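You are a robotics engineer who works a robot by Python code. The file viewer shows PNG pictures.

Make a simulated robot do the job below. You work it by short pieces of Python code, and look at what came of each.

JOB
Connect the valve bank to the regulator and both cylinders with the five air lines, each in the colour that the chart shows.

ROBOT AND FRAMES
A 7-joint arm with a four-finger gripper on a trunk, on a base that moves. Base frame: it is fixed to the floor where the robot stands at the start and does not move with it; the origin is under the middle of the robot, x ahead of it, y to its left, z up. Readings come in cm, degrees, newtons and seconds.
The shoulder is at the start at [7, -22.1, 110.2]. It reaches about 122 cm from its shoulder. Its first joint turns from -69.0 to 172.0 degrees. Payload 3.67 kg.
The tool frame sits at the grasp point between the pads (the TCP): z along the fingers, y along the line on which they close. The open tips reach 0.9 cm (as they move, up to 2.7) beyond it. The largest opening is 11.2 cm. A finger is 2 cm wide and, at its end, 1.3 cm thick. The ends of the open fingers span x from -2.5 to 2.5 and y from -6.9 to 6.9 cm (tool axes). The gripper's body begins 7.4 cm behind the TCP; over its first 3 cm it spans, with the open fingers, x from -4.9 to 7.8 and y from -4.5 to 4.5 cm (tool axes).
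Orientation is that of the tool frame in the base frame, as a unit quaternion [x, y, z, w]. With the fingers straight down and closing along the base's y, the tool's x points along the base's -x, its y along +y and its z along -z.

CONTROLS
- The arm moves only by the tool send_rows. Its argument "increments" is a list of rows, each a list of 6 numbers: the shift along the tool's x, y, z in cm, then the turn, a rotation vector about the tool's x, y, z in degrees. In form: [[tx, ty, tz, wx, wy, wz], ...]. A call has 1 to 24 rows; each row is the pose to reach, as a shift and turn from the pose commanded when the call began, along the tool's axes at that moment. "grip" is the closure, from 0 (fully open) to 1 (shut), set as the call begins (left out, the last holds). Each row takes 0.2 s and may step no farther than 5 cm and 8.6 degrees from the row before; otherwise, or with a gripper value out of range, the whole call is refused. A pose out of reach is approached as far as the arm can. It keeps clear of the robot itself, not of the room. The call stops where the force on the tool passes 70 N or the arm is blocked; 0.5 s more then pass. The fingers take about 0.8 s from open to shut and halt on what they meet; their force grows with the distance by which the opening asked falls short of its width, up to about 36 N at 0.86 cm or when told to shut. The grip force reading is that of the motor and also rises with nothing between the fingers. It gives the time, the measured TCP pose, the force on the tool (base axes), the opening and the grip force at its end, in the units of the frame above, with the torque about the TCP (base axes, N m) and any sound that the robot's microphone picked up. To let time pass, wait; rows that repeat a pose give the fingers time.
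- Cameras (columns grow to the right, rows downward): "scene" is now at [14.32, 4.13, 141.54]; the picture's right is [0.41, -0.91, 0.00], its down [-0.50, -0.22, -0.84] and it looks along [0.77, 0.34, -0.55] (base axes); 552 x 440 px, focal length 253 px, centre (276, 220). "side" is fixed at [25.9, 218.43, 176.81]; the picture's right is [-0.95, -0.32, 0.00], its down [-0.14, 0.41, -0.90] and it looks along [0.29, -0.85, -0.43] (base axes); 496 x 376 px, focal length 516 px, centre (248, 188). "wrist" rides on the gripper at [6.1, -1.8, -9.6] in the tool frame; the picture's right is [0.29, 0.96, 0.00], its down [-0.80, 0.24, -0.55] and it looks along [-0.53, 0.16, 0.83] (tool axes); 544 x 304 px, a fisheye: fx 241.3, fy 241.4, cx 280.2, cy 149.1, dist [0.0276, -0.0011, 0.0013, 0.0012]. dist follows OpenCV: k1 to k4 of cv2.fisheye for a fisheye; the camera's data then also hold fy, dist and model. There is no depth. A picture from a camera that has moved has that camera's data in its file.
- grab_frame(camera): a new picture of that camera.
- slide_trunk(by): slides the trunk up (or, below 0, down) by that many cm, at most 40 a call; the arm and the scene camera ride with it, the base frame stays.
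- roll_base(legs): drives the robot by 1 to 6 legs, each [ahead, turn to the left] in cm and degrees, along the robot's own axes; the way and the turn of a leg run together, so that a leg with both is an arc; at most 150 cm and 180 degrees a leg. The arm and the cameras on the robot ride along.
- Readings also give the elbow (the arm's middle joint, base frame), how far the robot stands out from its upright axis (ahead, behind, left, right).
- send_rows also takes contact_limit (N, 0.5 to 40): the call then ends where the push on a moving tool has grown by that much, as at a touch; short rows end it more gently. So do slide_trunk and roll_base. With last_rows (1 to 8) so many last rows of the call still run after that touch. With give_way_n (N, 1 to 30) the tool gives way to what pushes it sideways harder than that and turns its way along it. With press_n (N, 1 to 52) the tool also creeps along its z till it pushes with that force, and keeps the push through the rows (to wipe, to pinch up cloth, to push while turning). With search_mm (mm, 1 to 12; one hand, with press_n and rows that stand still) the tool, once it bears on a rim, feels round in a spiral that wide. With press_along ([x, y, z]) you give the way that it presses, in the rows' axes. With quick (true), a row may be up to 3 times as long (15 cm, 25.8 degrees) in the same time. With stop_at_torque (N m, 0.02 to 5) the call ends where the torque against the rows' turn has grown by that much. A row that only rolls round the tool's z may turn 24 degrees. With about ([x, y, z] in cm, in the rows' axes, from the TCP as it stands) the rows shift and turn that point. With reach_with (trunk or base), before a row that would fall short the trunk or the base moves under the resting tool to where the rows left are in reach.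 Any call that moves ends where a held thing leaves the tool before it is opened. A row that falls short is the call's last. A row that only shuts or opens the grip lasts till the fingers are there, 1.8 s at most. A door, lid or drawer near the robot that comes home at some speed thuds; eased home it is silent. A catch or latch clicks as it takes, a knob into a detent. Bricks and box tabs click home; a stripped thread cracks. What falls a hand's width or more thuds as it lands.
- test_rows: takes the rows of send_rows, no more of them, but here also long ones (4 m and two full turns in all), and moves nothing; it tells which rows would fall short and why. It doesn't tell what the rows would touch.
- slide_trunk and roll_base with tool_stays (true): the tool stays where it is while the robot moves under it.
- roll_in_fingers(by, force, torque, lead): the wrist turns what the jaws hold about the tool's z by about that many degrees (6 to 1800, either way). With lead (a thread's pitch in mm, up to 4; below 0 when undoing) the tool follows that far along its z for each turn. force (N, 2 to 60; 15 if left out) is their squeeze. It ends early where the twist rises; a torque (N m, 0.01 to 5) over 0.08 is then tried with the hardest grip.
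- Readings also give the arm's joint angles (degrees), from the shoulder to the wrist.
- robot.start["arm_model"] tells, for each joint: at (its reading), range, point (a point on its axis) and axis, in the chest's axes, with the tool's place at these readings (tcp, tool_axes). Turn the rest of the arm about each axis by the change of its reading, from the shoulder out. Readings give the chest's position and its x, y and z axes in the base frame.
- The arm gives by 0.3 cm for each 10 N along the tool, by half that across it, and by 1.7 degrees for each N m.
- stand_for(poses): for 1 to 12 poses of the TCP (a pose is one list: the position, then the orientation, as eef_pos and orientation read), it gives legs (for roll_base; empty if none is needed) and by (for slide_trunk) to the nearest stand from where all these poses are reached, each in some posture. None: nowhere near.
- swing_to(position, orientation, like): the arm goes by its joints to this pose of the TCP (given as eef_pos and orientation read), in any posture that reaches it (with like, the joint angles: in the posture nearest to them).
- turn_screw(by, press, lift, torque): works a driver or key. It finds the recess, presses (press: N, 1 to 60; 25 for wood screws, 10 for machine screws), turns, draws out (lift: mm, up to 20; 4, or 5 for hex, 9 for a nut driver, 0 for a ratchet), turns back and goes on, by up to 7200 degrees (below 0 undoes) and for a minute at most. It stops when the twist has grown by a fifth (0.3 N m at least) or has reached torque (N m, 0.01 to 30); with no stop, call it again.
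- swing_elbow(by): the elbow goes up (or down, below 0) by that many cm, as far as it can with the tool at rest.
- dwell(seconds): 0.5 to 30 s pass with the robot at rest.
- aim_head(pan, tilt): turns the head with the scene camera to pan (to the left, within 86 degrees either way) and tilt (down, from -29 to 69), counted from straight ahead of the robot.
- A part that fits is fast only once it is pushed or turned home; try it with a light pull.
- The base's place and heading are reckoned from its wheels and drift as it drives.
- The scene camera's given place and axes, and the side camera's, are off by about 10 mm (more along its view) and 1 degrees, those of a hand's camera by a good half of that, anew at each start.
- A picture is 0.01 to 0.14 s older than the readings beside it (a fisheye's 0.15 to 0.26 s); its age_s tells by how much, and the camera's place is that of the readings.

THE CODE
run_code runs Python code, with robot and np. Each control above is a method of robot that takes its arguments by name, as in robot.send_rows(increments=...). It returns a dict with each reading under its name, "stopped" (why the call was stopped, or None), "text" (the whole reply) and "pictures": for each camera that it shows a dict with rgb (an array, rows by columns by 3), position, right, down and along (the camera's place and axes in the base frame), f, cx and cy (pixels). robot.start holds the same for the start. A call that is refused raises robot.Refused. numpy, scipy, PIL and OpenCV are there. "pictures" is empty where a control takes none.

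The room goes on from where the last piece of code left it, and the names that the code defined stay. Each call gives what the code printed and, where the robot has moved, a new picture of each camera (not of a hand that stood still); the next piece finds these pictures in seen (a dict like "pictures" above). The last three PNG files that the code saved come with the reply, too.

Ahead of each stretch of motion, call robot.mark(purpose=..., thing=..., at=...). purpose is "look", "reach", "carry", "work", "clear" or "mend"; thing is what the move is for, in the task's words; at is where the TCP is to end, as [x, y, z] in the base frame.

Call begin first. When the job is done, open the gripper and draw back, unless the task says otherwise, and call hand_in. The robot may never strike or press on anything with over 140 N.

Request:
begin()

```text
The code runs in /workdir/runs/start0.
clock: 0.0
eef_pos: [35.76, 40.25, 122.8]
orientation: [0.001, 1.0, 0.0, 0.0]
wrist_force: [-0.5, 0.1, -0.1]
torque: [0.01, 0.04, 0.02]
finger_gap: 11.19
gripper_force: 0.0
joint angles: [122.4, -14.5, 105.7, 88.2, 121.2, 96.6, -71.0]
elbow: [48.37, -5.89, 137.34]
trunk travel left (down, up): [-55.0, 29.0]
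robot x, y, heading: [-0.01, 0.29, -0.1]
stands out: [57.5, 28.0, 48.1, 30.3]
chest position: [-0.1, -0.03, 110.25]
chest axes: [[1.0, 0.0, -0.0002], [0.0, 1.0, 0.0], [0.0002, 0.0, 1.0]]
head pan, tilt: [23.9, 33.2]
at 0 s; pictures: scene, wrist, side
```

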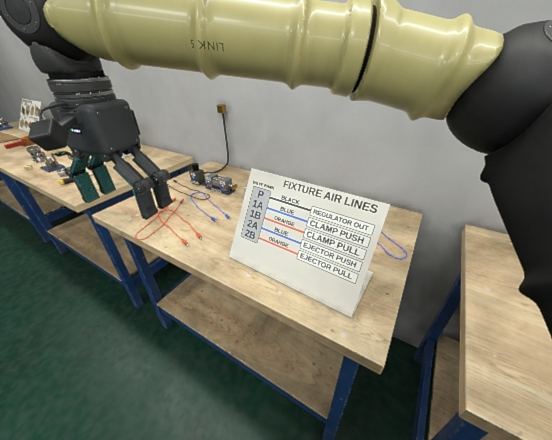

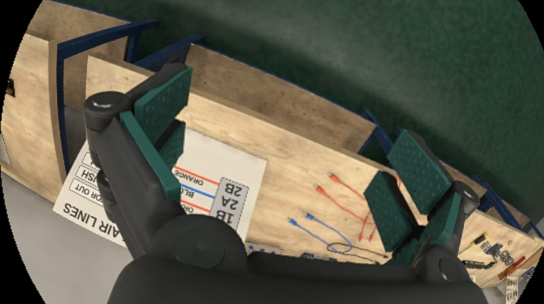

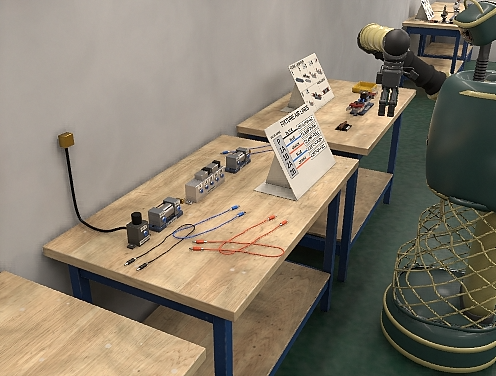

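```python
import numpy as np, cv2
from PIL import Image
print(robot.start.keys())
for k,v in robot.start.items():
    if k not in('pictures','text'): print(k,v)
for n,p in robot.start['pictures'].items():
    print(n,{k:v for k,v in p.items() if k!='rgb'})
def save(p,name,box=None,s=3):
    im=p['rgb'] if isinstance(p,dict) else p
    im=np.asarray(im)
    if box: im=im[box[1]:box[3],box[0]:box[2]]
    im=cv2.resize(im,None,fx=s,fy=s,interpolation=cv2.INTER_CUBIC)
    Image.fromarray(im).save(name)
P=robot.start['pictures']
save(P['side'],'a.png',(100,90,350,290),5)
save(P['scene'],'b.png',(100,130,430,330),4)
save(P['wrist'],'c.png',None,2.5)
```

```text
dict_keys(['stopped', 'text', 'clock', 'eef_pos', 'orientation', 'wrist_force', 'torque', 'finger_gap', 'gripper_force', 'joint angles', 'elbow', 'trunk travel left (down, up)', 'robot x, y, heading', 'stands out', 'chest position', 'chest axes', 'head pan, tilt', 'pictures', 'arm_model'])
stopped None
clock 0.0
eef_pos [35.76, 40.25, 122.8]
orientation [0.001, 1.0, 0.0, 0.0]
wrist_force [-0.5, 0.1, -0.1]
torque [0.01, 0.04, 0.02]
finger_gap 11.19
gripper_force 0.0
joint angles [122.4, -14.5, 105.7, 88.2, 121.2, 96.6, -71.0]
elbow [48.37, -5.89, 137.34]
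trunk travel left (down, up) [-55.0, 29.0]
robot x, y, heading [-0.01, 0.29, -0.1]
stands out [57.5, 28.0, 48.1, 30.3]
chest position [-0.1, -0.03, 110.25]
chest axes [[1.0, 0.0, -0.0002], [0.0, 1.0, 0.0], [0.0002, 0.0, 1.0]]
head pan, tilt [23.9, 33.2]
arm_model {'at': [122.43, -14.52, 105.67, 88.16, 121.24, 96.57, -71.01], 'range': [[-66.0, 170.0], [-23.0, 147.0], [-147.0, 147.0], [2.0, 144.0], [-164.0, 164.0], [-115.0, 115.0], [-172.0, 172.0]], 'point': [[6.98, -13.62, 0.01], [6.98, -22.15, 0.01], [19.73, -18.24, 8.11], [48.19, -5.7, 27.37], [46.27, 9.54, 31.02], [35.75, 40.21, 34.78], [35.75, 40.21, 29.28]], 'axis': [[0.0, -1.0, 0.0], [0.5364, 0.0, -0.8439], [0.817, 0.2508, 0.5193], [-0.4594, -0.2614, 0.8489], [-0.3223, 0.9396, 0.115], [-0.9459, -0.3243, -0.0008], [0.0006, 0.0008, -1.0]], 'slides': [False, False, False, False, False, False, False], 'tcp': [35.76, 40.22, 12.63], 'tool_axes': [[-1.0, 0.0012, -0.0006], [0.0012, 1.0, 0.0008], [0.0006, 0.0008, -1.0]]}
scene {'position': array([ 14.32,   4.13, 141.54]), 'right': array([ 0.4055, -0.9141,  0.    ]), 'down': array([-0.5001, -0.2218, -0.837 ]), 'along': array([ 0.7651,  0.3395, -0.5471]), 'f': 252.7, 'cx': 276.0, 'cy': 220.0, 'age_s': 0.031}
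wrist {'position': array([ 29.5 ,  38.43, 132.35]), 'right': array([-2.857e-01,  9.583e-01,  2.000e-04]), 'down': array([0.7969, 0.2375, 0.5555]), 'along': array([ 0.5323,  0.1589, -0.8315]), 'f': 241.3, 'cx': 280.2, 'cy': 149.1, 'fy': 241.4, 'dist': array([ 0.0276, -0.0011,  0.0013,  0.0012]), 'model': 'fisheye', 'age_s': 0.202}
side {'position': array([ 25.9 , 218.43, 176.81]), 'right': array([-0.9459, -0.3245,  0.    ]), 'down': array([-0.1396,  0.407 , -0.9027]), 'along': array([ 0.293 , -0.8539, -0.4302]), 'f': 516.5, 'cx': 248.0, 'cy': 188.0, 'age_s': 0.029}
at 0 s; pictures: a.png, b.png, c.png
```

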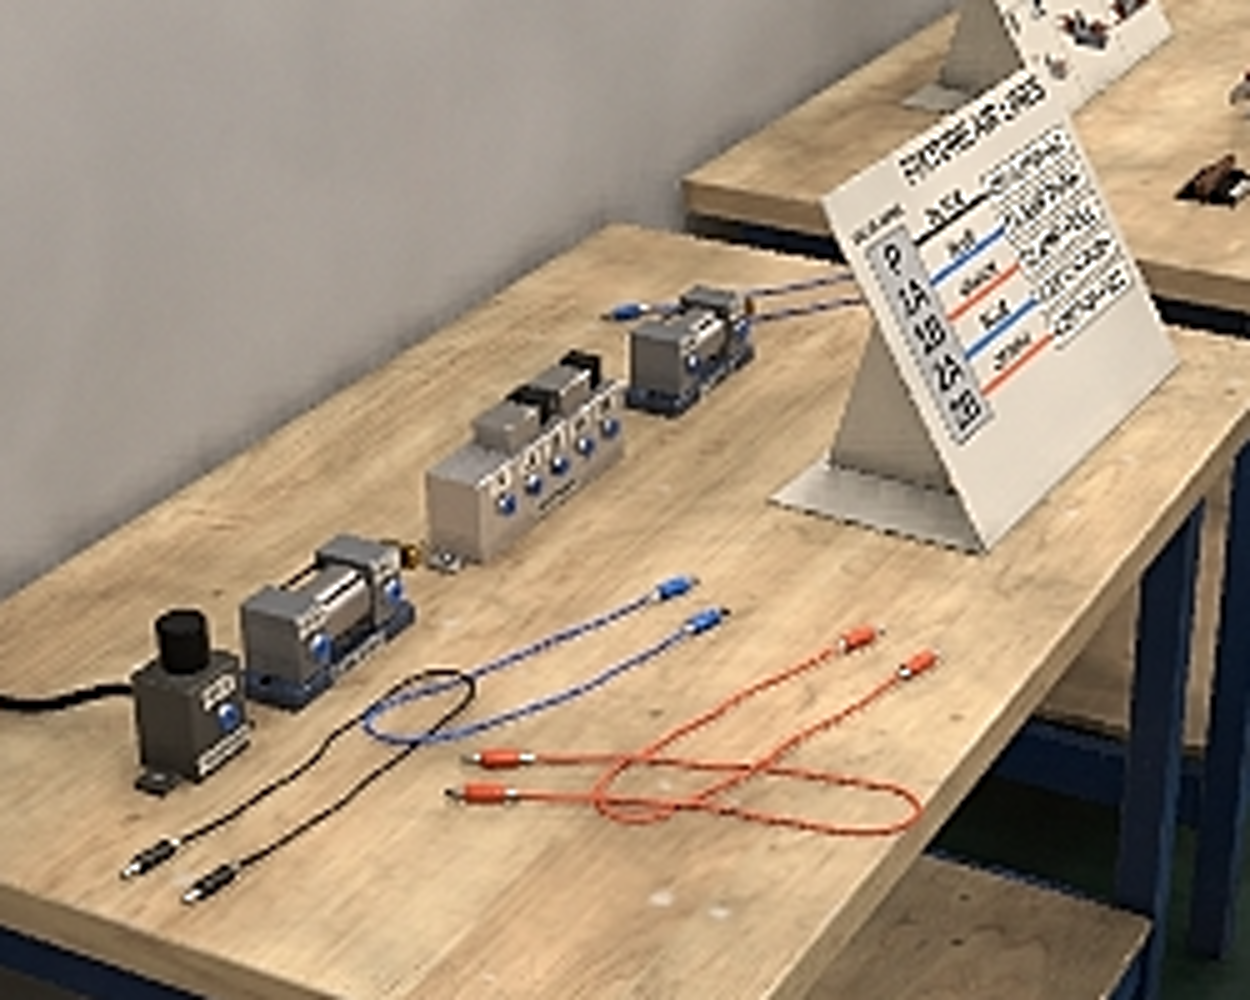

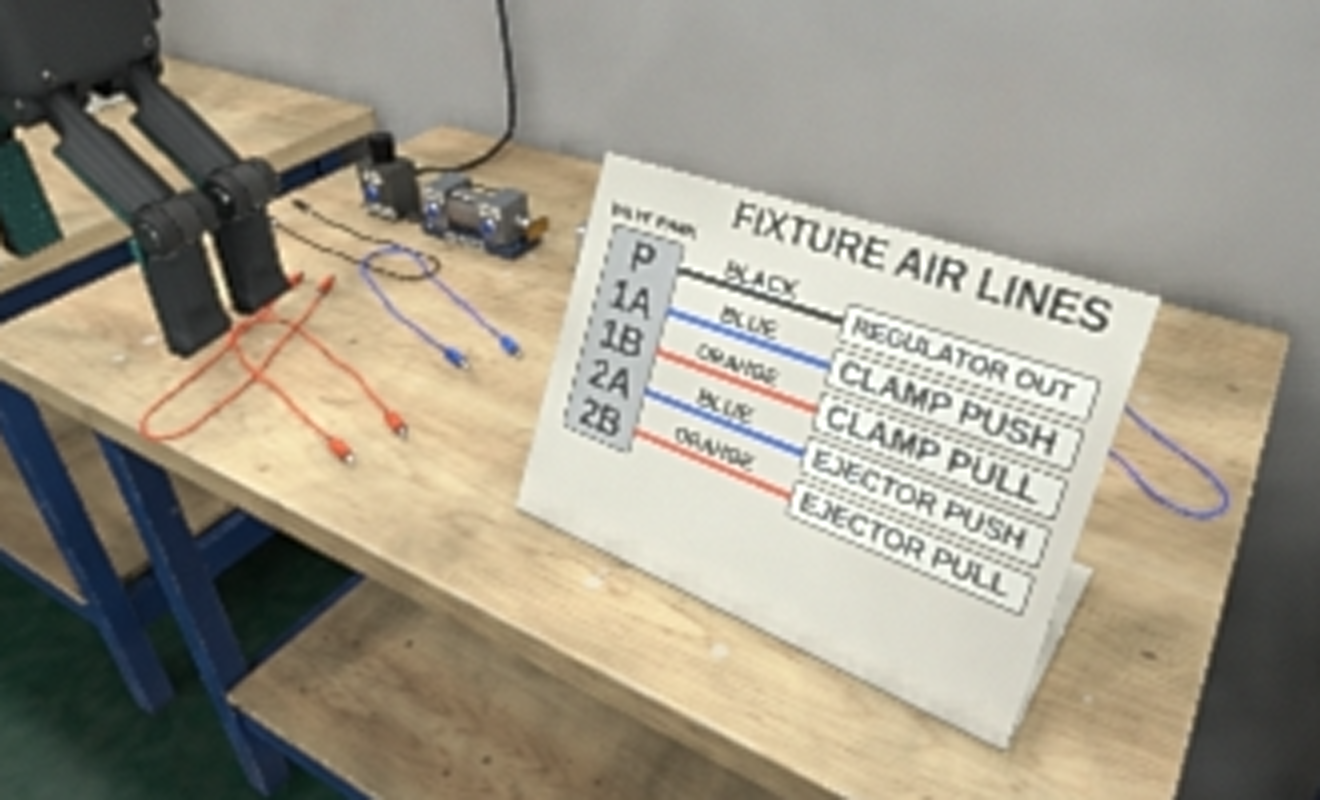

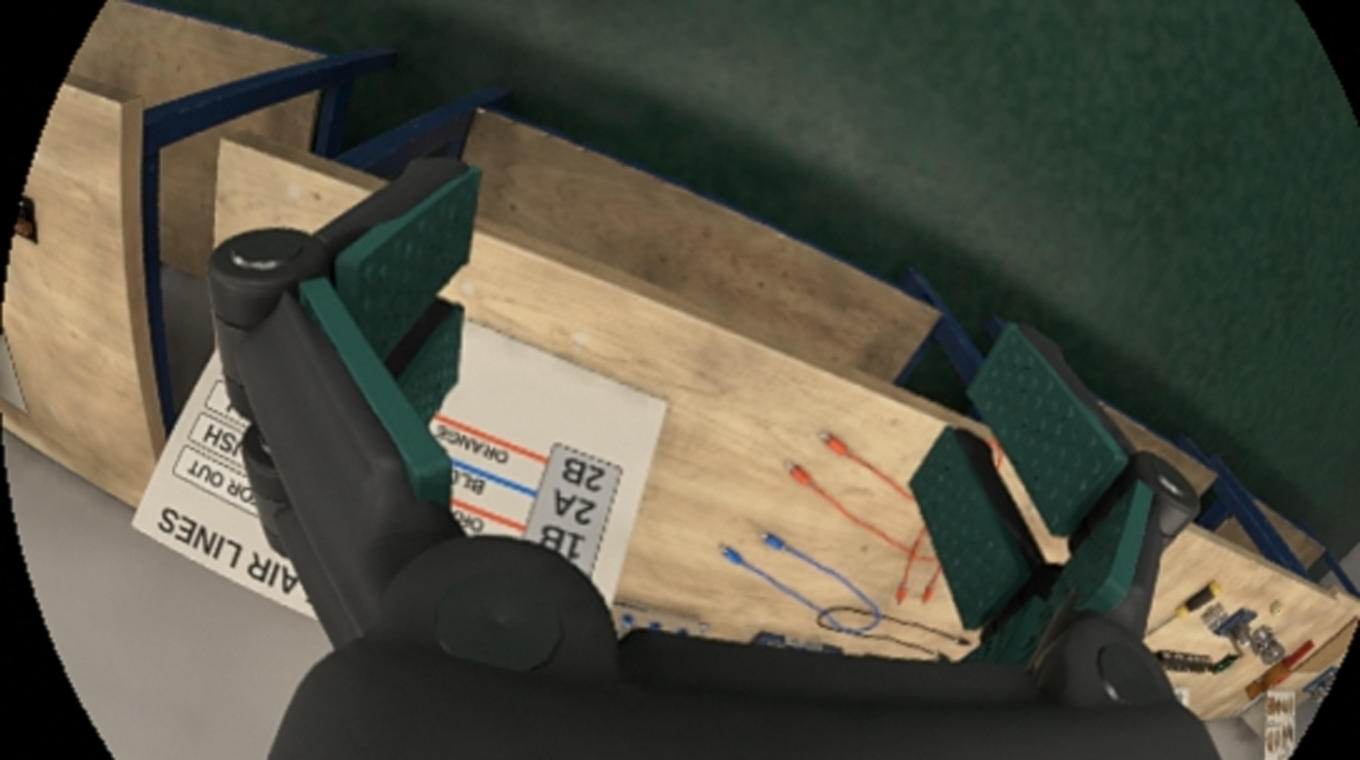

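```python
from scipy.spatial.transform import Rotation as Rot
def ray(p,u,v):
    if p.get('model')=='fisheye':
        K=np.array([[p['f'],0,p['cx']],[0,p['fy'],p['cy']],[0,0,1.]])
        x=(u-p['cx'])/p['f']; y=(v-p['cy'])/p['fy']; rd=np.hypot(x,y); th=rd; k=p['dist']
        for _ in range(20):
            th=rd/(1+k[0]*th**2+k[1]*th**4+k[2]*th**6+k[3]*th**8)
        s=np.sin(th)/max(rd,1e-9)
        d=np.array([x*s,y*s,np.cos(th)])
    else:
        d=np.array([(u-p['cx'])/p['f'],(v-p['cy'])/p['f'],1.])
    d=d[0]*np.array(p['right'])+d[1]*np.array(p['down'])+d[2]*np.array(p['along'])
    return np.array(p['position'],float),d/np.linalg.norm(d)
def proj(p,X):
    X=np.array(X,float)-p['position']
    c=np.array([X@p['right'],X@p['down'],X@p['along']])
    if p.get('model')=='fisheye':
        r=np.hypot(c[0],c[1]); th=np.arctan2(r,c[2]); k=p['dist']
        td=th*(1+k[0]*th**2+k[1]*th**4+k[2]*th**6+k[3]*th**8)
        return np.array([p['cx']+p['f']*td*c[0]/r,p['cy']+p['fy']*td*c[1]/r])
    return np.array([p['cx']+p['f']*c[0]/c[2],p['cy']+p['f']*c[1]/c[2]])
def tri(*obs):
    A=np.zeros((3,3));b=np.zeros(3);R=[]
    for p,u,v in obs:
        o,d=ray(p,u,v);M=np.eye(3)-np.outer(d,d);A+=M;b+=M@o;R.append((o,M))
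    X=np.linalg.solve(A,b)
    return X,[round(float(np.linalg.norm(M@(X-o))),2) for o,M in R]
def onz(p,u,v,z):
    o,d=ray(p,u,v);return o+d*(z-o[2])/d[2]
np.set_printoptions(precision=2,suppress=True,linewidth=150)
S=lambda u,v:(P['side'],100+u/5-.4,90+v/5-.4)
C=lambda u,v:(P['scene'],100+u/4-.4,130+v/4-.4)
W=lambda u,v:(P['wrist'],u/2.5-.3,v/2.5-.3)
print('blue1',tri(S(676,588),C(510,346),W(732,556)))
print('blue2',tri(S(705,622),C(455,356),W(772,542)))
print('or1',tri(S(858,637),C(396,421),W(800,475)))
print('or2',tri(S(920,662),C(340,449),W(836,445)))
print('chart bl',tri(S(985,550),C(518,510),W(667,402)))
print('chart tl',tri(S(824,200),C(608,152)))
print('chart tr',tri(S(1042,62),C(1160,298),W(133,524)))
print('chart br',tri(S(1182,360),C(1008,746)))
print('reg port',tri(S(230,716),C(374,196)))
print('cyl port',tri(S(320,647),C(432,217)),tri(S(395,592),C(490,235)))
```

```text
blue1 (array([85.49, 58.11, 86.26]), [1.17, 0.61, 1.7])
blue2 (array([81.73, 62.06, 86.17]), [1.11, 0.55, 1.62])
or1 (array([70.4 , 60.69, 86.26]), [1.12, 0.68, 1.69])
or2 (array([65.21, 62.65, 86.27]), [1.06, 0.62, 1.54])
chart bl (array([65.02, 44.27, 86.13]), [1.31, 0.76, 1.77])
chart tl (array([ 79.91,  41.37, 112.53]), [0.49, 0.49])
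chart tr (array([ 72.44,   0.86, 111.79]), [1.52, 0.38, 1.89])
chart br (array([57.93,  2.96, 87.68]), [0.22, 0.22])
reg port (array([105.42,  89.99,  89.78]), [0.49, 0.49])
cyl port (array([103.89,  79.88,  89.72]), [0.74, 0.74]) (array([102.64,  70.69,  89.67]), [0.73, 0.73])
at 0 s; pictures: none, as the robot has not moved
```

```python
def projN(p,X):
    X=np.asarray(X,float)-p['position']
    c=np.stack([X@p['right'],X@p['down'],X@p['along']],-1)
    if p.get('model')=='fisheye':
        r=np.hypot(c[...,0],c[...,1])+1e-9; th=np.arctan2(r,c[...,2]); k=p['dist']
        td=th*(1+k[0]*th**2+k[1]*th**4+k[2]*th**6+k[3]*th**8)
        return np.stack([p['cx']+p['f']*td*c[...,0]/r,p['cy']+p['fy']*td*c[...,1]/r],-1)
    z=np.maximum(c[...,2],1e-3)
    return np.stack([p['cx']+p['f']*c[...,0]/z,p['cy']+p['f']*c[...,1]/z],-1)
def ortho(p,z,x0,x1,y0,y1,s,name=None,grid=10):
    # up = +x, left = +y
    xs=np.arange(x1,x0,-1/s); ys=np.arange(y1,y0,-1/s)
    X,Y=np.meshgrid(xs,ys,indexing='ij')
    uv=projN(p,np.stack([X,Y,np.full_like(X,z)],-1)).astype(np.float32)
    im=cv2.remap(np.ascontiguousarray(p['rgb']),uv[...,0],uv[...,1],cv2.INTER_CUBIC)
    if grid:
        ov=im.copy()
        for x in np.arange(np.ceil(x0/grid)*grid,x1,grid):
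            r=int(round((x1-x)*s)); cv2.line(ov,(0,r),(im.shape[1],r),(0,255,255),1)
        for y in np.arange(np.ceil(y0/grid)*grid,y1,grid):
            c=int(round((y1-y)*s)); cv2.line(ov,(c,0),(c,im.shape[0]),(0,255,255),1)
        im=cv2.addWeighted(im,.75,ov,.25,0)
        for x in np.arange(np.ceil(x0/grid)*grid,x1,grid):
            r=int(round((x1-x)*s)); cv2.putText(im,'%g'%x,(2,r-2),0,.45,(255,0,255),1)
        for y in np.arange(np.ceil(y0/grid)*grid,y1,grid):
            c=int(round((y1-y)*s)); cv2.putText(im,'%g'%y,(c+2,12),0,.45,(255,0,255),1)
    if name: Image.fromarray(im).save(name)
    return im
ortho(P['side'],86,35,145,-30,135,8,'a.png')
ortho(P['scene'],86,35,145,-30,135,8,'b.png');
```

```text
at 0 s; pictures: a.png, b.png
```

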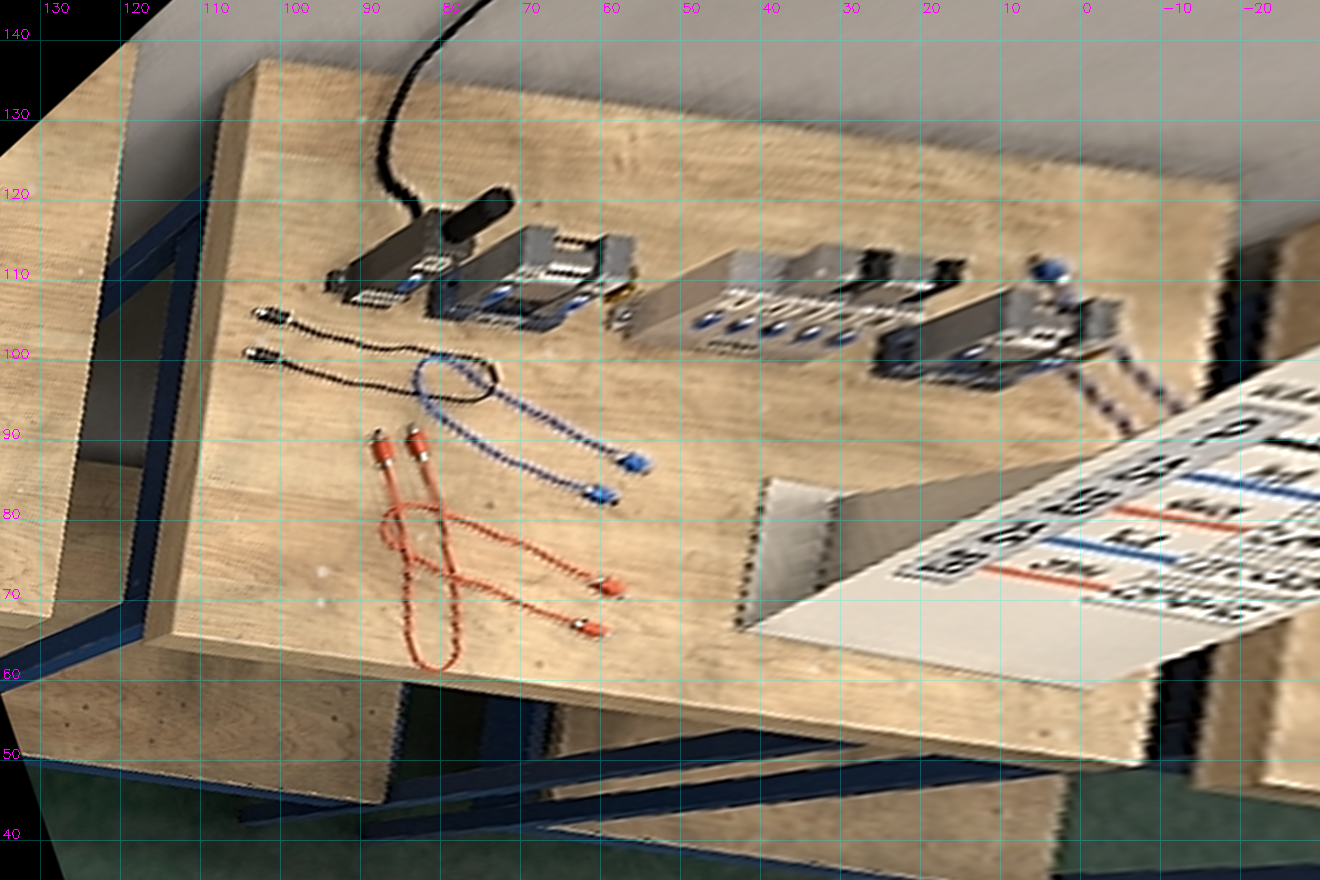

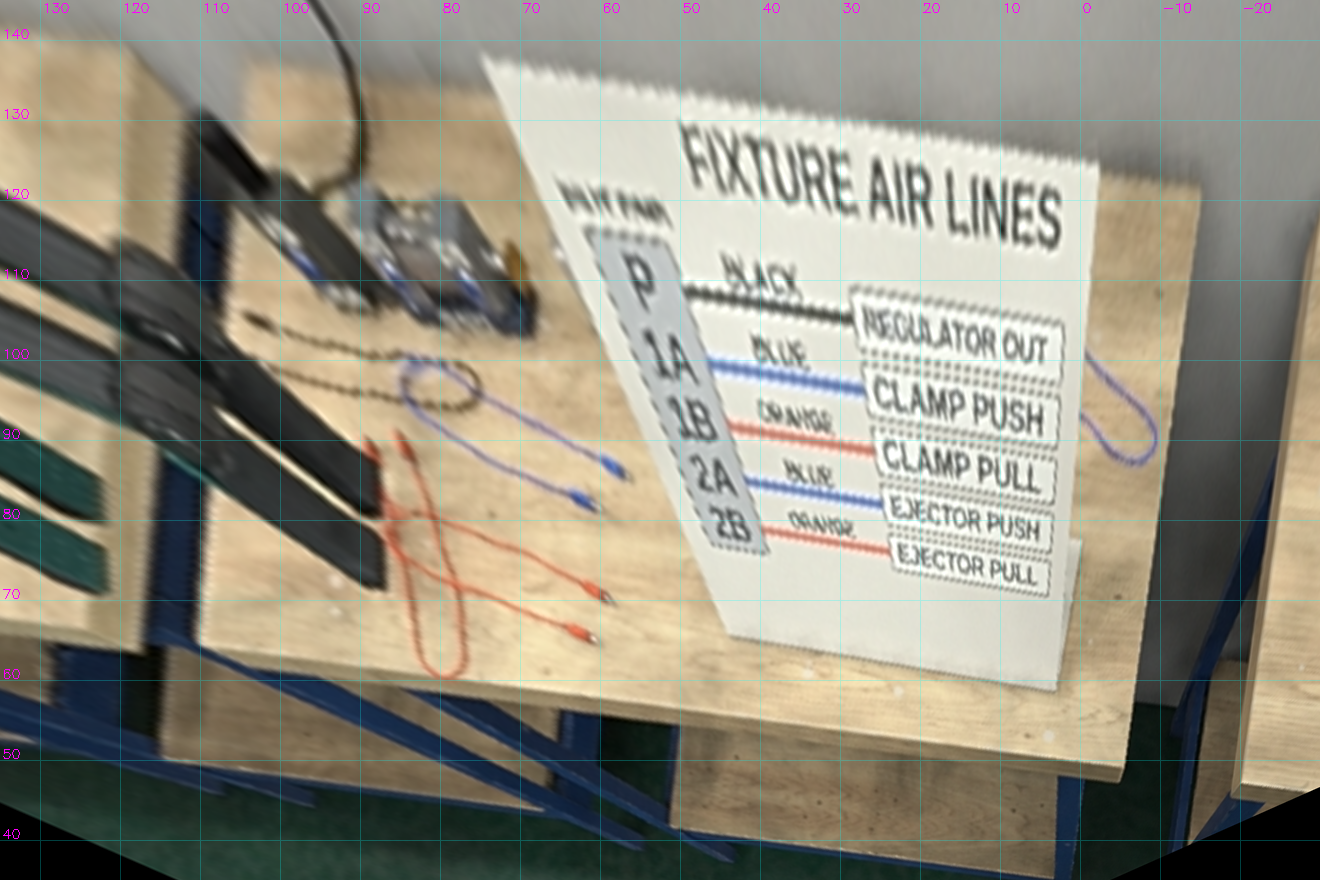

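```python
AM=robot.start['arm_model']
q0=np.array(AM['at']);PT=np.array(AM['point']);AX=np.array(AM['axis']);AX/=np.linalg.norm(AX,axis=1)[:,None]
RNG=np.array(AM['range']);TCP0=np.array(AM['tcp']);R0=np.array(AM['tool_axes']).T
def fk(q,chest=np.zeros(3),Rc=np.eye(3)):
    R=np.eye(3);t=np.zeros(3);pts=[];axs=[]
    for i in range(7):
        pts.append(R@PT[i]+t);axs.append(R@AX[i])
        Ri=Rot.from_rotvec(AX[i]*np.radians(q[i]-q0[i])).as_matrix()
        t=R@(PT[i]-Ri@PT[i])+t;R=R@Ri
    return Rc@(R@TCP0+t)+chest,Rc@R@R0,np.array(pts)@Rc.T+chest,np.array(axs)@Rc.T
def Rz(a): return Rot.from_euler('z',a,degrees=True).as_matrix()
RD=np.diag([-1.,1,-1])
def Rtool(yaw,tilt=0):
    # yaw: heading of tool -x; tilt>0: fingers point forward
    return Rz(yaw)@Rot.from_euler('y',-tilt,degrees=True).as_matrix()@RD
def ik(p,R,q,chest,Rc,iters=100,null=None):
    q=np.array(q,float)
    for it in range(iters):
        t,Rr,pts,axs=fk(q,chest,Rc)
        e=np.r_[p-t,30*Rot.from_matrix(R@Rr.T).as_rotvec()]
        J=np.array([np.r_[np.cross(axs[i],t-pts[i]),30*axs[i]] for i in range(7)]).T
        dq=J.T@np.linalg.solve(J@J.T+1.0*np.eye(6),e)
        if np.abs(dq).max()>.25: dq*=.25/np.abs(dq).max()
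        q=np.clip(q+np.degrees(dq),RNG[:,0],RNG[:,1])
        if np.linalg.norm(e)<.02: break
    return q,np.linalg.norm(e)
def segd(a,b,pts):
    d=b-a;t=np.clip((pts-a)@d/(d@d),0,1);return np.linalg.norm(pts-(a+t[:,None]*d),axis=1).min()
CH=np.array([np.array([79.9,42.,112.7])*(1-s)+np.array([73.5,0.5,112.7])*s for s in np.linspace(0,1,15)])
def chartclear(pts,t):
    return min(segd(pts[1],pts[3],CH),segd(pts[3],pts[5],CH)),segd(pts[5],t,CH)
tg={'black':([101,100,87],78),'blue1':([87,58,87],-115),'orA':([67,63,87],-110),'orB':([87,87,87],12),'blue2':([108,3,87],40),
 'reg':([102,90,90],-7.5),'vb':([98,46,91],-7.5),'cylR':([93,11,90],-7.5)}
rs=np.random.RandomState(0)
for st in [(22,68,-7.5,135)]:
    chest=np.array([st[0],st[1],st[3]]);Rc=Rz(st[2])
    for n,(p,y) in tg.items():
        sols=[]
        for k in range(40):
            q,e=ik(np.array(p,float),Rtool(y),RNG[:,0]+rs.rand(7)*(RNG[:,1]-RNG[:,0]),chest,Rc,60)
            if e<.05:
                t,_,pts,_=fk(q,chest,Rc);sols.append((pts[3][2],q,pts[3],chartclear(pts,t)))
        sols.sort(key=lambda s:-s[0])
        print(n,len(sols))
        for sg in(1,-1):
            for s in [s for s in sols if s[1][5]*sg>0][:3]: print('   ',s[1].round(0),s[2].round(0),np.round(s[3],1))
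```

```text
black 0
blue1 14
    [118. -14.  11. 104. 164.  13. -39.] [ 74.  53. 155.] [16.4 17.9]
    [ 99.  19.  47. 104.  90.  49.   9.] [ 73.  24. 141.] [ 8.8 17.9]
    [ 95.  23.  53. 104.  86.  55.   9.] [ 72.  22. 137.] [ 7.3 17.9]
    [118. -18.   9. 104.   2. -13. 125.] [ 73.  55. 155.] [16.7 17.9]
    [118. -19.   8. 104.  10. -13. 119.] [ 73.  57. 155.] [16.8 17.9]
    [118. -16.  10. 104. -10. -13. 136.] [ 73.  54. 155.] [16.5 17.9]
orA 7
    [121. -20.  20. 127.  45.  11.  84.] [ 72.  58. 157.] [23.9 24.9]
    [ 75.  30.  71. 127.  62.  77.  24.] [ 67.  16. 121.] [11.8 24.9]
    [ 28.  26. 120. 127.  40. 113.  -3.] [47. 22. 93.] [22.2 24.9]
    [ 116.   -9.   26.  127. -115.  -21. -121.] [ 74.  49. 155.] [22.1 24.9]
orB 7
    [ 109.  -22.   35.   86.  129.   35. -122.] [ 74.  61. 147.] [35.  45.7]
    [ 105.  -17.   41.   86.  117.   40. -116.] [ 76.  56. 145.] [31.7 45.7]
    [  81.   -1.   71.   86.   82.   70. -110.] [ 77.  43. 126.] [12.7 45.7]
    [106. -19.  39.  86. -59. -38.  62.] [ 75.  58. 146.] [33.  45.7]
    [105. -17.  41.  86. -62. -40.  64.] [ 76.  56. 145.] [31.8 45.7]
blue2 26
    [  95.   15.  -14.   43. -164.   53.  107.] [ 74.  24. 135.] [16.7 33.9]
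    [ 95.  24.  11.  43. 164.  53. 119.] [ 71.  18. 135.] [15.9 33.9]
    [  90.    7.  -38.   43. -133.   58.   96.] [ 76.  30. 132.] [15.4 33.9]
    [ 95.  18.  -6.  43.   5. -52. -69.] [ 73.  22. 136.] [16.7 33.9]
    [ 94.  27.  17.  43. -24. -53. -58.] [ 70.  17. 135.] [15.4 33.9]
    [ 91.  32.  35.  43. -44. -57. -51.] [ 68.  14. 133.] [13.7 33.9]
reg 9
    [  93.  -16.   52.   58.  115.   60. -114.] [ 77.  56. 135.] [26.2 52.9]
    [  87.  -12.   64.   58.  101.   67. -111.] [ 77.  53. 130.] [21.  52.9]
    [  74.   -9.   85.   58.   78.   80. -112.] [ 76.  51. 121.] [12.6 52.9]
    [ 95. -18.  48.  58. -59. -57.  64.] [ 77.  57. 137.] [28.2 52.8]
    [  65.  -10.  102.   58. -120.  -90.   65.] [ 73.  51. 114.] [11.5 52.8]
    [  62.  -10.  107.   58. -125.  -92.   63.] [ 72.  52. 112.] [12.5 52.8]
vb 14
    [ 116.   -2.    9.   91.  164.   26. -159.] [ 74.  42. 155.] [16.2 18.5]
    [ 117.  -14.   -3.   91. -159.   27.  172.] [ 74.  51. 155.] [16.6 18.5]
    [ 115.  -23.  -13.   91. -135.   32.  155.] [ 73.  59. 152.] [16.8 18.5]
    [116. -20. -10.  91.  38. -30. -20.] [ 74.  56. 153.] [16.7 18.5]
    [114.   5.  17.  91. -38. -30.  37.] [ 74.  35. 153.] [15.8 18.5]
    [114.   8.  20.  91. -44. -32.  41.] [ 74.  33. 153.] [15.7 18.5]
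cylR 20
    [ 105.   -5.  -37.   85. -118.   43.  120.] [ 77.  41. 146.] [14.8 17.7]
    [ 105.   -6.  -39.   85. -116.   44.  119.] [ 77.  42. 145.] [14.8 17.7]
    [ 90. -18. -63.  85. -93.  63. 113.] [ 78.  51. 134.] [12.2 17.7]
    [115.  28.   4.  85. -30. -31.   2.] [ 66.  15. 151.] [14.2 17.7]
    [111.   5. -23.  85.  37. -33. -46.] [ 74.  33. 151.] [15.1 17.7]
    [115.  33.  10.  85. -42. -34.  10.] [ 64.  12. 150.] [13.7 17.7]
at 0 s; pictures: none, as the robot has not moved
```

```python
import time
def sweep(p,R,chest,Rc,seedsN=6,flip=-1):
    # walk the self-motion circle from a few seeds
    out=[]
    for q in ([100,0,30,80,-40,-40,40],[90,20,50,90,-80,-60,40],[100,10,-10,60,10,-50,-20],[80,30,70,100,-100,-70,0],[110,-10,10,90,-10,-30,90],[95,25,35,70,-50,-50,-30],[70,30,80,90,-110,-80,60]):
        q,e=ik(np.array(p,float),R,q,chest,Rc,40)
        if e<.05:
            t,_,pts,_=fk(q,chest,Rc)
            m=np.minimum(q-RNG[:,0],RNG[:,1]-q)
            out.append((min(m.min(),abs(q[5])),chartclear(pts,t)[0],q,pts[3]))
    return out
t0=time.time()
res=[]
for by,h,z in [(y,h,z) for y in (70,80,90) for h in (-7.5,10,25) for z in (120,132)]:
    bx=50.6+0.132*by-38
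    chest=np.array([bx,by,z]);Rc=Rz(h);row=[]
    for n,(p,y) in tg.items():
        o=[s for s in sweep(p,Rtool(y),chest,Rc) if s[1]>11 and s[2][5]<0]
        row.append(max([s[0] for s in o],default=-1))
    print(round(bx,1),by,h,z,np.round(row))
print(list(tg),time.time()-t0)
```

```text
21.8 70 -7.5 120 [ 6. 10.  4. 22. 44. 14. 37. 41.]
21.8 70 -7.5 132 [ 4.  8. -1. 19. 40. 16. 52. 41.]
21.8 70 10 120 [30. 15. -1. 39. 51. 36. 38. 33.]
21.8 70 10 132 [29. 12.  7. 38. 55. 39. 41. 35.]
21.8 70 25 120 [46. 16. -1. 31. 32. 52. 25. 21.]
21.8 70 25 132 [44.  1.  1. 35. 52. 52. 34. 24.]
23.2 80 -7.5 120 [19. 18.  0. 32. -1. 25. 43. 42.]
23.2 80 -7.5 132 [18. 12. -1. 29. -1. 28. 51. 45.]
23.2 80 10 120 [38. 14. -1. 30. 48. 46. 30. 33.]
23.2 80 10 132 [39.  9.  3. 35. 40. 43. 41. 33.]
23.2 80 25 120 [49. 15. -1. 22. 34. 43. 25. 18.]
23.2 80 25 132 [54. -1. -1. 27. 46. 47. 24. 29.]
24.5 90 -7.5 120 [30. 19. -1. 33. -1. 34. 42. 47.]
24.5 90 -7.5 132 [29. 11. -1. 38. -1. 38. 36. 42.]
24.5 90 10 120 [48. 21. -1. 23. -1. 45. 30. 34.]
24.5 90 10 132 [45.  8.  2. 28. -1. 48. 31. 38.]
24.5 90 25 120 [40. 16. -1. 15. -1. 36. 25. 16.]
24.5 90 25 132 [45. -1. -1. 21. -1. 40. 22. 27.]
['black', 'blue1', 'orA', 'orB', 'blue2', 'reg', 'vb', 'cylR'] 13.200129747390747
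at 0 s; pictures: none, as the robot has not moved
```

```python
def show(r,keys=('stopped','eef_pos','orientation','wrist_force','torque','finger_gap','gripper_force','joint angles','elbow')):
    print({k:r.get(k) for k in keys})
robot.mark(purpose='reach',thing='the air lines on the bench',at=[51,118,133])
r=robot.roll_base(legs=[[0,74],[75.5,0],[0,-66]]);print(r['text'])
r=robot.slide_trunk(by=10)
r=robot.aim_head(pan=-15,tilt=45);print(r['text'])
```

```text
clock: 10.2
eef_pos: [53.58, 116.17, 122.82]
orientation: [-0.068, 0.998, 0.0, -0.001]
wrist_force: [-0.4, -0.4, -0.2]
torque: [0.01, 0.01, -0.01]
finger_gap: 11.19
gripper_force: 0.0
joint angles: [122.4, -14.6, 105.7, 88.1, 121.2, 96.6, -71.0]
elbow: [72.09, 72.12, 137.62]
trunk travel left (down, up): [-55.0, 29.0]
robot x, y, heading: [23.66, 71.15, 7.7]
stands out: [57.5, 28.0, 48.1, 30.3]
chest position: [23.41, 71.48, 110.17]
chest axes: [[0.9909, 0.1348, -0.0001], [-0.1348, 0.9909, -0.0003], [0.0, 0.0003, 1.0]]
head pan, tilt: [23.9, 33.2]
clock: 13.4
eef_pos: [53.56, 116.17, 132.77]
orientation: [-0.068, 0.998, 0.0, -0.001]
wrist_force: [0.4, 0.4, 0.3]
torque: [0.0, -0.04, 0.0]
finger_gap: 11.19
gripper_force: 0.0
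joint angles: [122.3, -14.6, 105.7, 88.1, 121.1, 96.6, -71.0]
elbow: [72.1, 72.22, 147.69]
trunk travel left (down, up): [-65.0, 19.0]
robot x, y, heading: [23.66, 71.15, 7.8]
stands out: [57.5, 28.0, 48.1, 30.3]
chest position: [23.6, 71.5, 120.22]
chest axes: [[0.9907, 0.1359, -0.0001], [-0.1359, 0.9907, 0.0], [0.0001, 0.0, 1.0]]
head pan, tilt: [-14.9, 44.9]
at 13 s; pictures: scene, wrist, side
```

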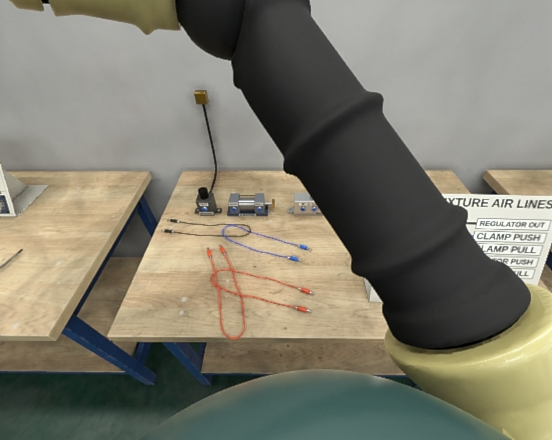

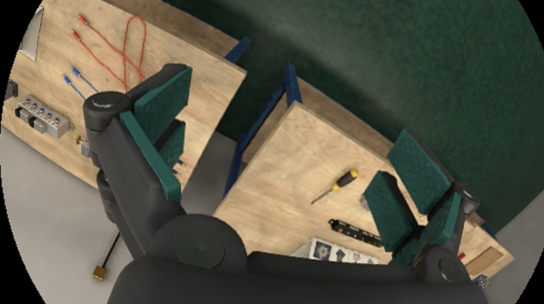

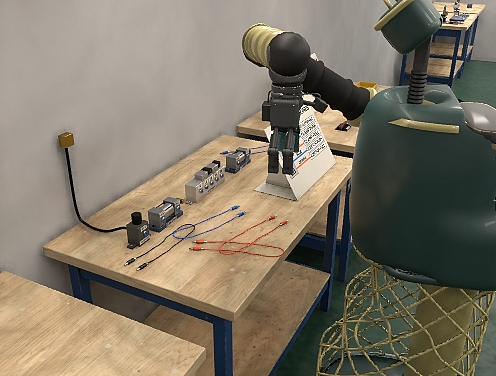

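```python
P1=dict(seen)
save(P1['scene'],'a.png',(150,175,340,345),7)
ortho(P1['scene'],86,55,125,35,115,16,'b.png',5)
save(P1['wrist'],'c.png',(0,0,200,200),6)
```

```text
at 13 s; pictures: a.png, b.png, c.png
```

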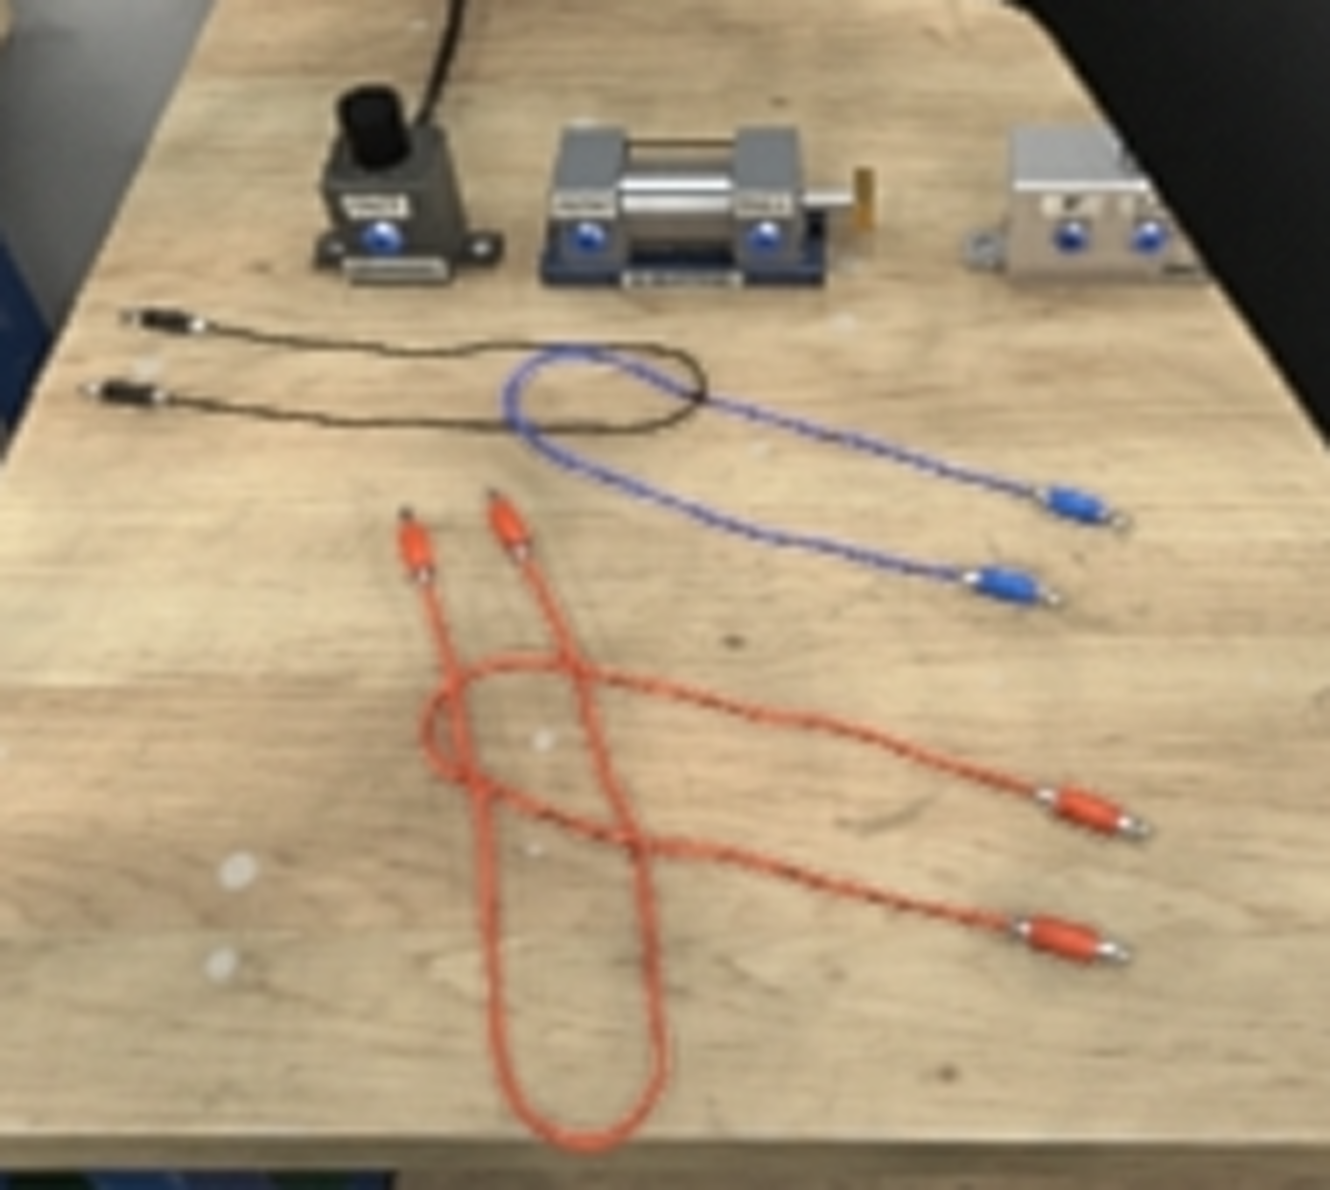

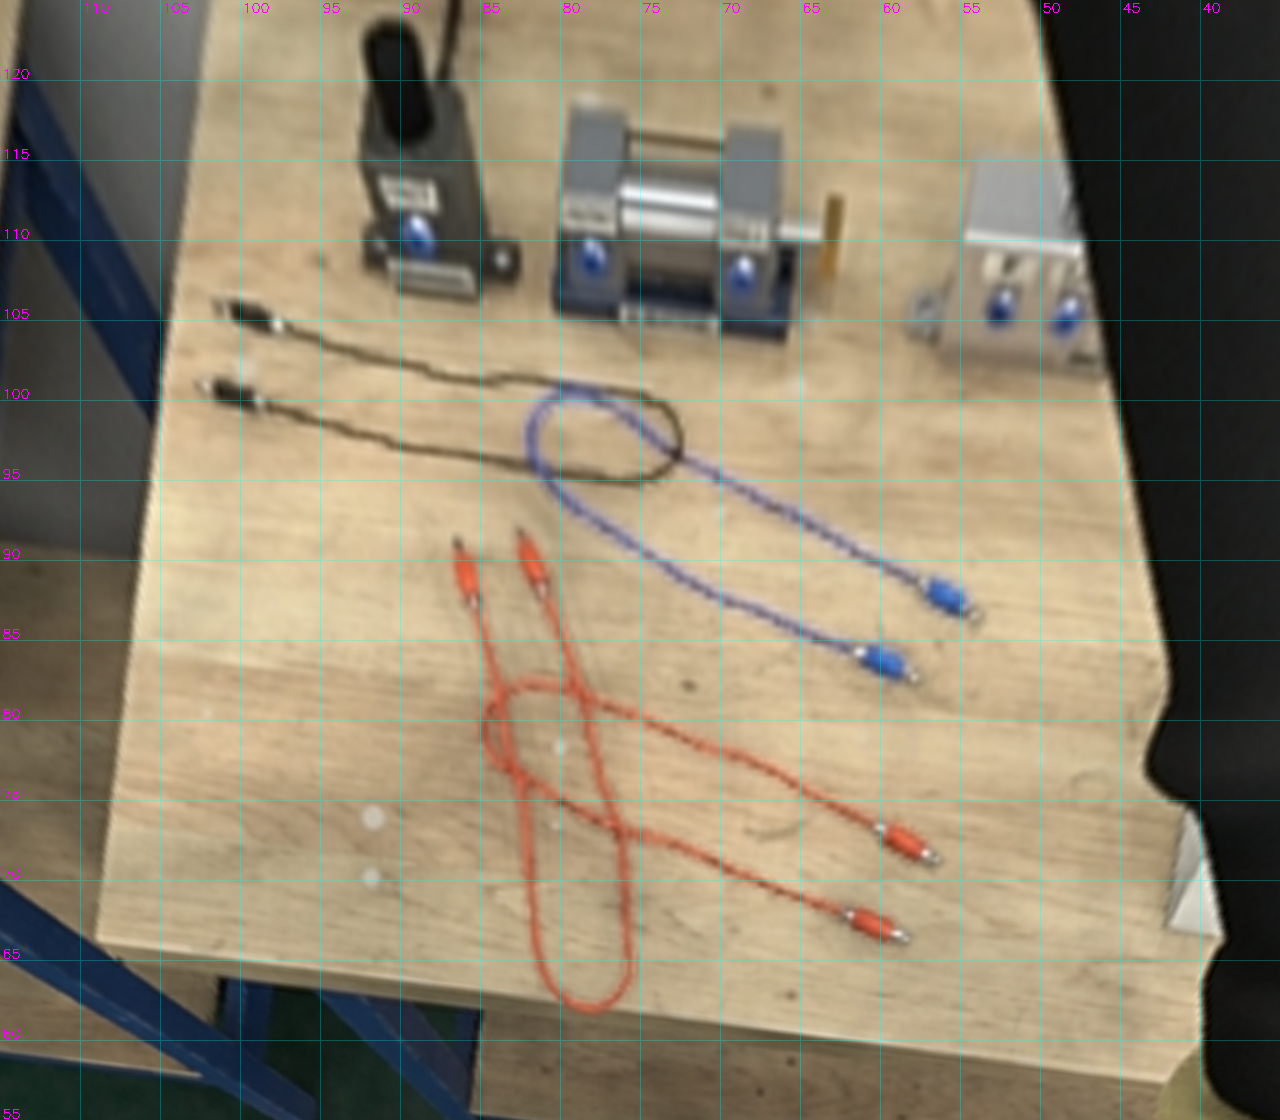

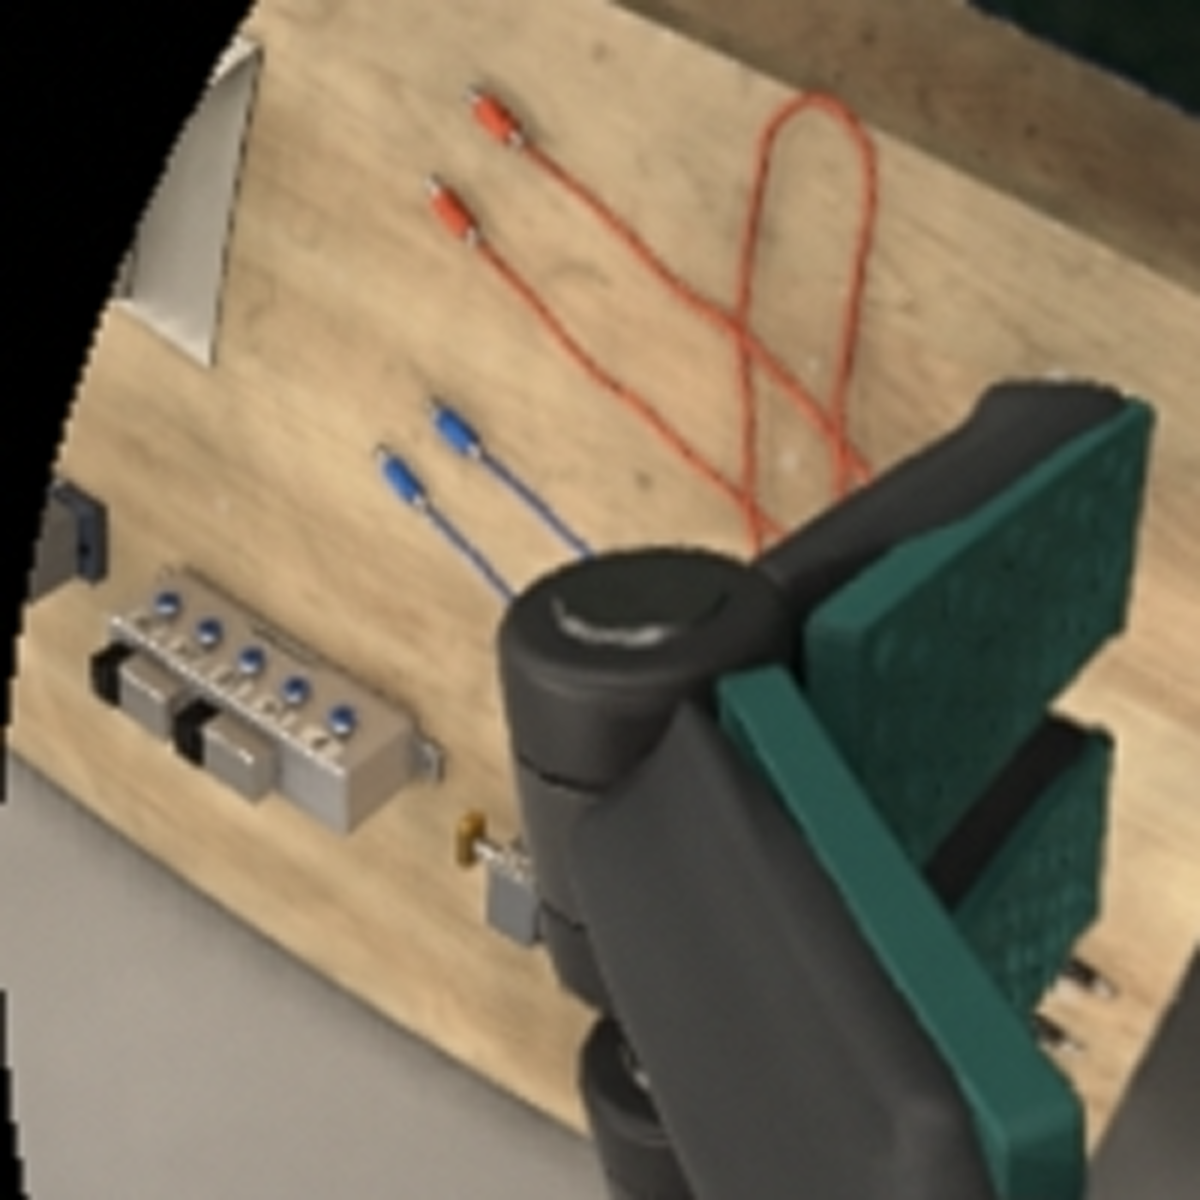

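```python
ST=r
def chestof(r): return np.array(r['chest position']),np.array(r['chest axes']).T
ch,Rc=chestof(ST);print(Rc)
t,R,pts,_=fk(ST['joint angles'],ch,Rc);print(t,pts[3])
ch,Rc=np.array(ST['chest position']),Rz(7.8)
for nm,p,y in [('look',[90,74,105],-7),('blue',[87.7,56,89],-120),('blue2',[83.5,60,89],-112),('cyl',[101,77,92],-7),('2A',[96,41,92],-7),('blk',[105,98,89],75)]:
    print(nm)
    for s in sorted(sweep(p,Rtool(y),ch,Rc),key=lambda s:-s[3][2]): print('  ',round(s[0]),round(s[1],1),s[2].round(0),s[3].round(0))
```

```text
[[ 0.99 -0.14  0.  ]
 [ 0.14  0.99  0.  ]
 [-0.    0.    1.  ]]
[ 53.58 116.28 132.78] [ 72.15  72.48 147.48]
look
   3 36.5 [152. -20.   3. 113.  26. -40.   7.] [ 57.  72. 162.]
   24 35.0 [146.   7.  24. 113. -28. -41.  54.] [ 66.  50. 161.]
   25 34.7 [145.   8.  25. 113. -32. -42.  57.] [ 66.  49. 161.]
   26 34.4 [144.  10.  27. 113. -34. -43.  59.] [ 67.  48. 160.]
   31 24.8 [123.  32.  58. 113. -68. -69.  83.] [ 76.  31. 143.]
   27 15.0 [101.  38.  85. 113. -81. -88.  89.] [ 79.  27. 128.]
   17 7.9 [ 90.  38.  98. 113. -87. -98.  90.] [ 80.  27. 121.]
blue
   16 15.5 [138.   1.  -2. 122.   3. -16. 123.] [ 71.  55. 156.]
   16 15.6 [138.  -1.  -3. 122.  10. -16. 117.] [ 71.  56. 156.]
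   3 16.1 [134. -20. -16. 122.  62. -29.  72.] [ 68.  72. 152.]
   3 7.4 [ 121.   47.   40.  122.  -85.  -57. -169.] [ 71.  19. 137.]
   4 3.6 [ 102.   57.   64.  122.  -93.  -73. -168.] [ 70.  14. 125.]
blue2
   13 18.1 [139.  -2.   2. 126.   2. -13. 121.] [ 70.  58. 157.]
   13 18.2 [139.  -3.   1. 126.   8. -13. 116.] [ 69.  59. 157.]
   13 18.2 [139.  -4.   1. 126.   8. -13. 115.] [ 69.  59. 157.]
   2 18.4 [138. -21. -10. 126.  63. -25.  66.] [ 66.  73. 154.]
   4 4.3 [ 103.   53.   63.  126.  -94.  -72. -168.] [ 72.  16. 126.]
cyl
   2 38.0 [132. -21.  -1.  95.  24. -38.  10.] [ 69.  74. 150.]
   25 32.2 [128.   2.  22.  95. -30. -39.  51.] [ 76.  56. 150.]
   27 31.5 [127.   4.  24.  95. -34. -40.  54.] [ 77.  54. 149.]
   28 31.0 [127.   5.  25.  95. -37. -41.  56.] [ 77.  53. 149.]
   48 18.8 [109.  25.  56.  95. -73. -64.  76.] [ 82.  38. 134.]
   33 8.3 [ 92.  31.  81.  95. -89. -82.  79.] [ 83.  33. 121.]
   25 2.3 [ 83.  32.  93.  95. -96. -90.  78.] [ 82.  33. 114.]
2A
   27 14.7 [136.   6. -16. 110.  15. -27. -14.] [ 72.  49. 155.]
   31 14.3 [139.  29.   1. 110. -43. -34.  34.] [ 69.  30. 153.]
   31 14.2 [139.  32.   4. 110. -48. -36.  38.] [ 69.  28. 151.]
   31 14.2 [139.  32.   4. 110. -49. -36.  38.] [ 69.  28. 151.]
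   34 10.2 [122.  61.  42. 110. -82. -67.  56.] [ 64.  10. 132.]
   34 5.5 [ 95.  68.  77. 110. -91. -81.  57.] [ 63.   7. 121.]
   29 3.6 [ 84.  68.  91. 110. -94. -86.  56.] [ 62.   7. 118.]
blk
   1 38.3 [120. -22.  13.  70.  -1. -48. -41.] [ 74.  77. 141.]
   19 28.2 [110.  -4.  43.  70. -47. -57. -15.] [ 82.  64. 135.]
   19 27.6 [109.  -4.  44.  70. -49. -58. -15.] [ 82.  63. 135.]
   21 26.6 [108.  -2.  46.  70. -52. -59. -13.] [ 82.  62. 134.]
   28 18.6 [ 98.   5.  66.  70. -74. -71.  -6.] [ 85.  57. 126.]
   30 13.7 [ 89.   7.  80.  70. -87. -81.  -5.] [ 85.  55. 119.]
   29 12.2 [ 84.   8.  88.  70. -94. -86.  -5.] [ 85.  54. 115.]
at 13 s; pictures: none, as the robot has not moved
```

```python
LOG=[]
def quat(R): return Rot.from_matrix(R).as_quat().tolist()
robot.mark(purpose='reach',thing='blue air line',at=[90,72,104])
r=robot.swing_to(position=[90,72,104],orientation=quat(Rtool(-7)),like=[144,10,25,113,-33,-42,58]);ST=r
print(r['text'])
```

```text
clock: 18.9
eef_pos: [90.07, 71.94, 103.97]
orientation: [0.061, 0.998, 0.0, 0.0]
wrist_force: [-0.5, -0.7, -0.6]
torque: [-0.03, -0.03, 0.03]
finger_gap: 11.19
gripper_force: 0.1
joint angles: [145.3, 8.6, 23.1, 113.9, -31.2, -40.3, 54.7]
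elbow: [66.31, 48.75, 160.66]
trunk travel left (down, up): [-65.0, 19.0]
robot x, y, heading: [23.66, 71.15, 7.8]
stands out: [73.0, 28.0, 30.0, 36.3]
chest position: [23.61, 71.5, 120.22]
chest axes: [[0.9907, 0.1359, -0.0002], [-0.1359, 0.9907, -0.0001], [0.0002, 0.0001, 1.0]]
head pan, tilt: [-15.0, 44.9]
at 19 s; pictures: scene, wrist, side
```

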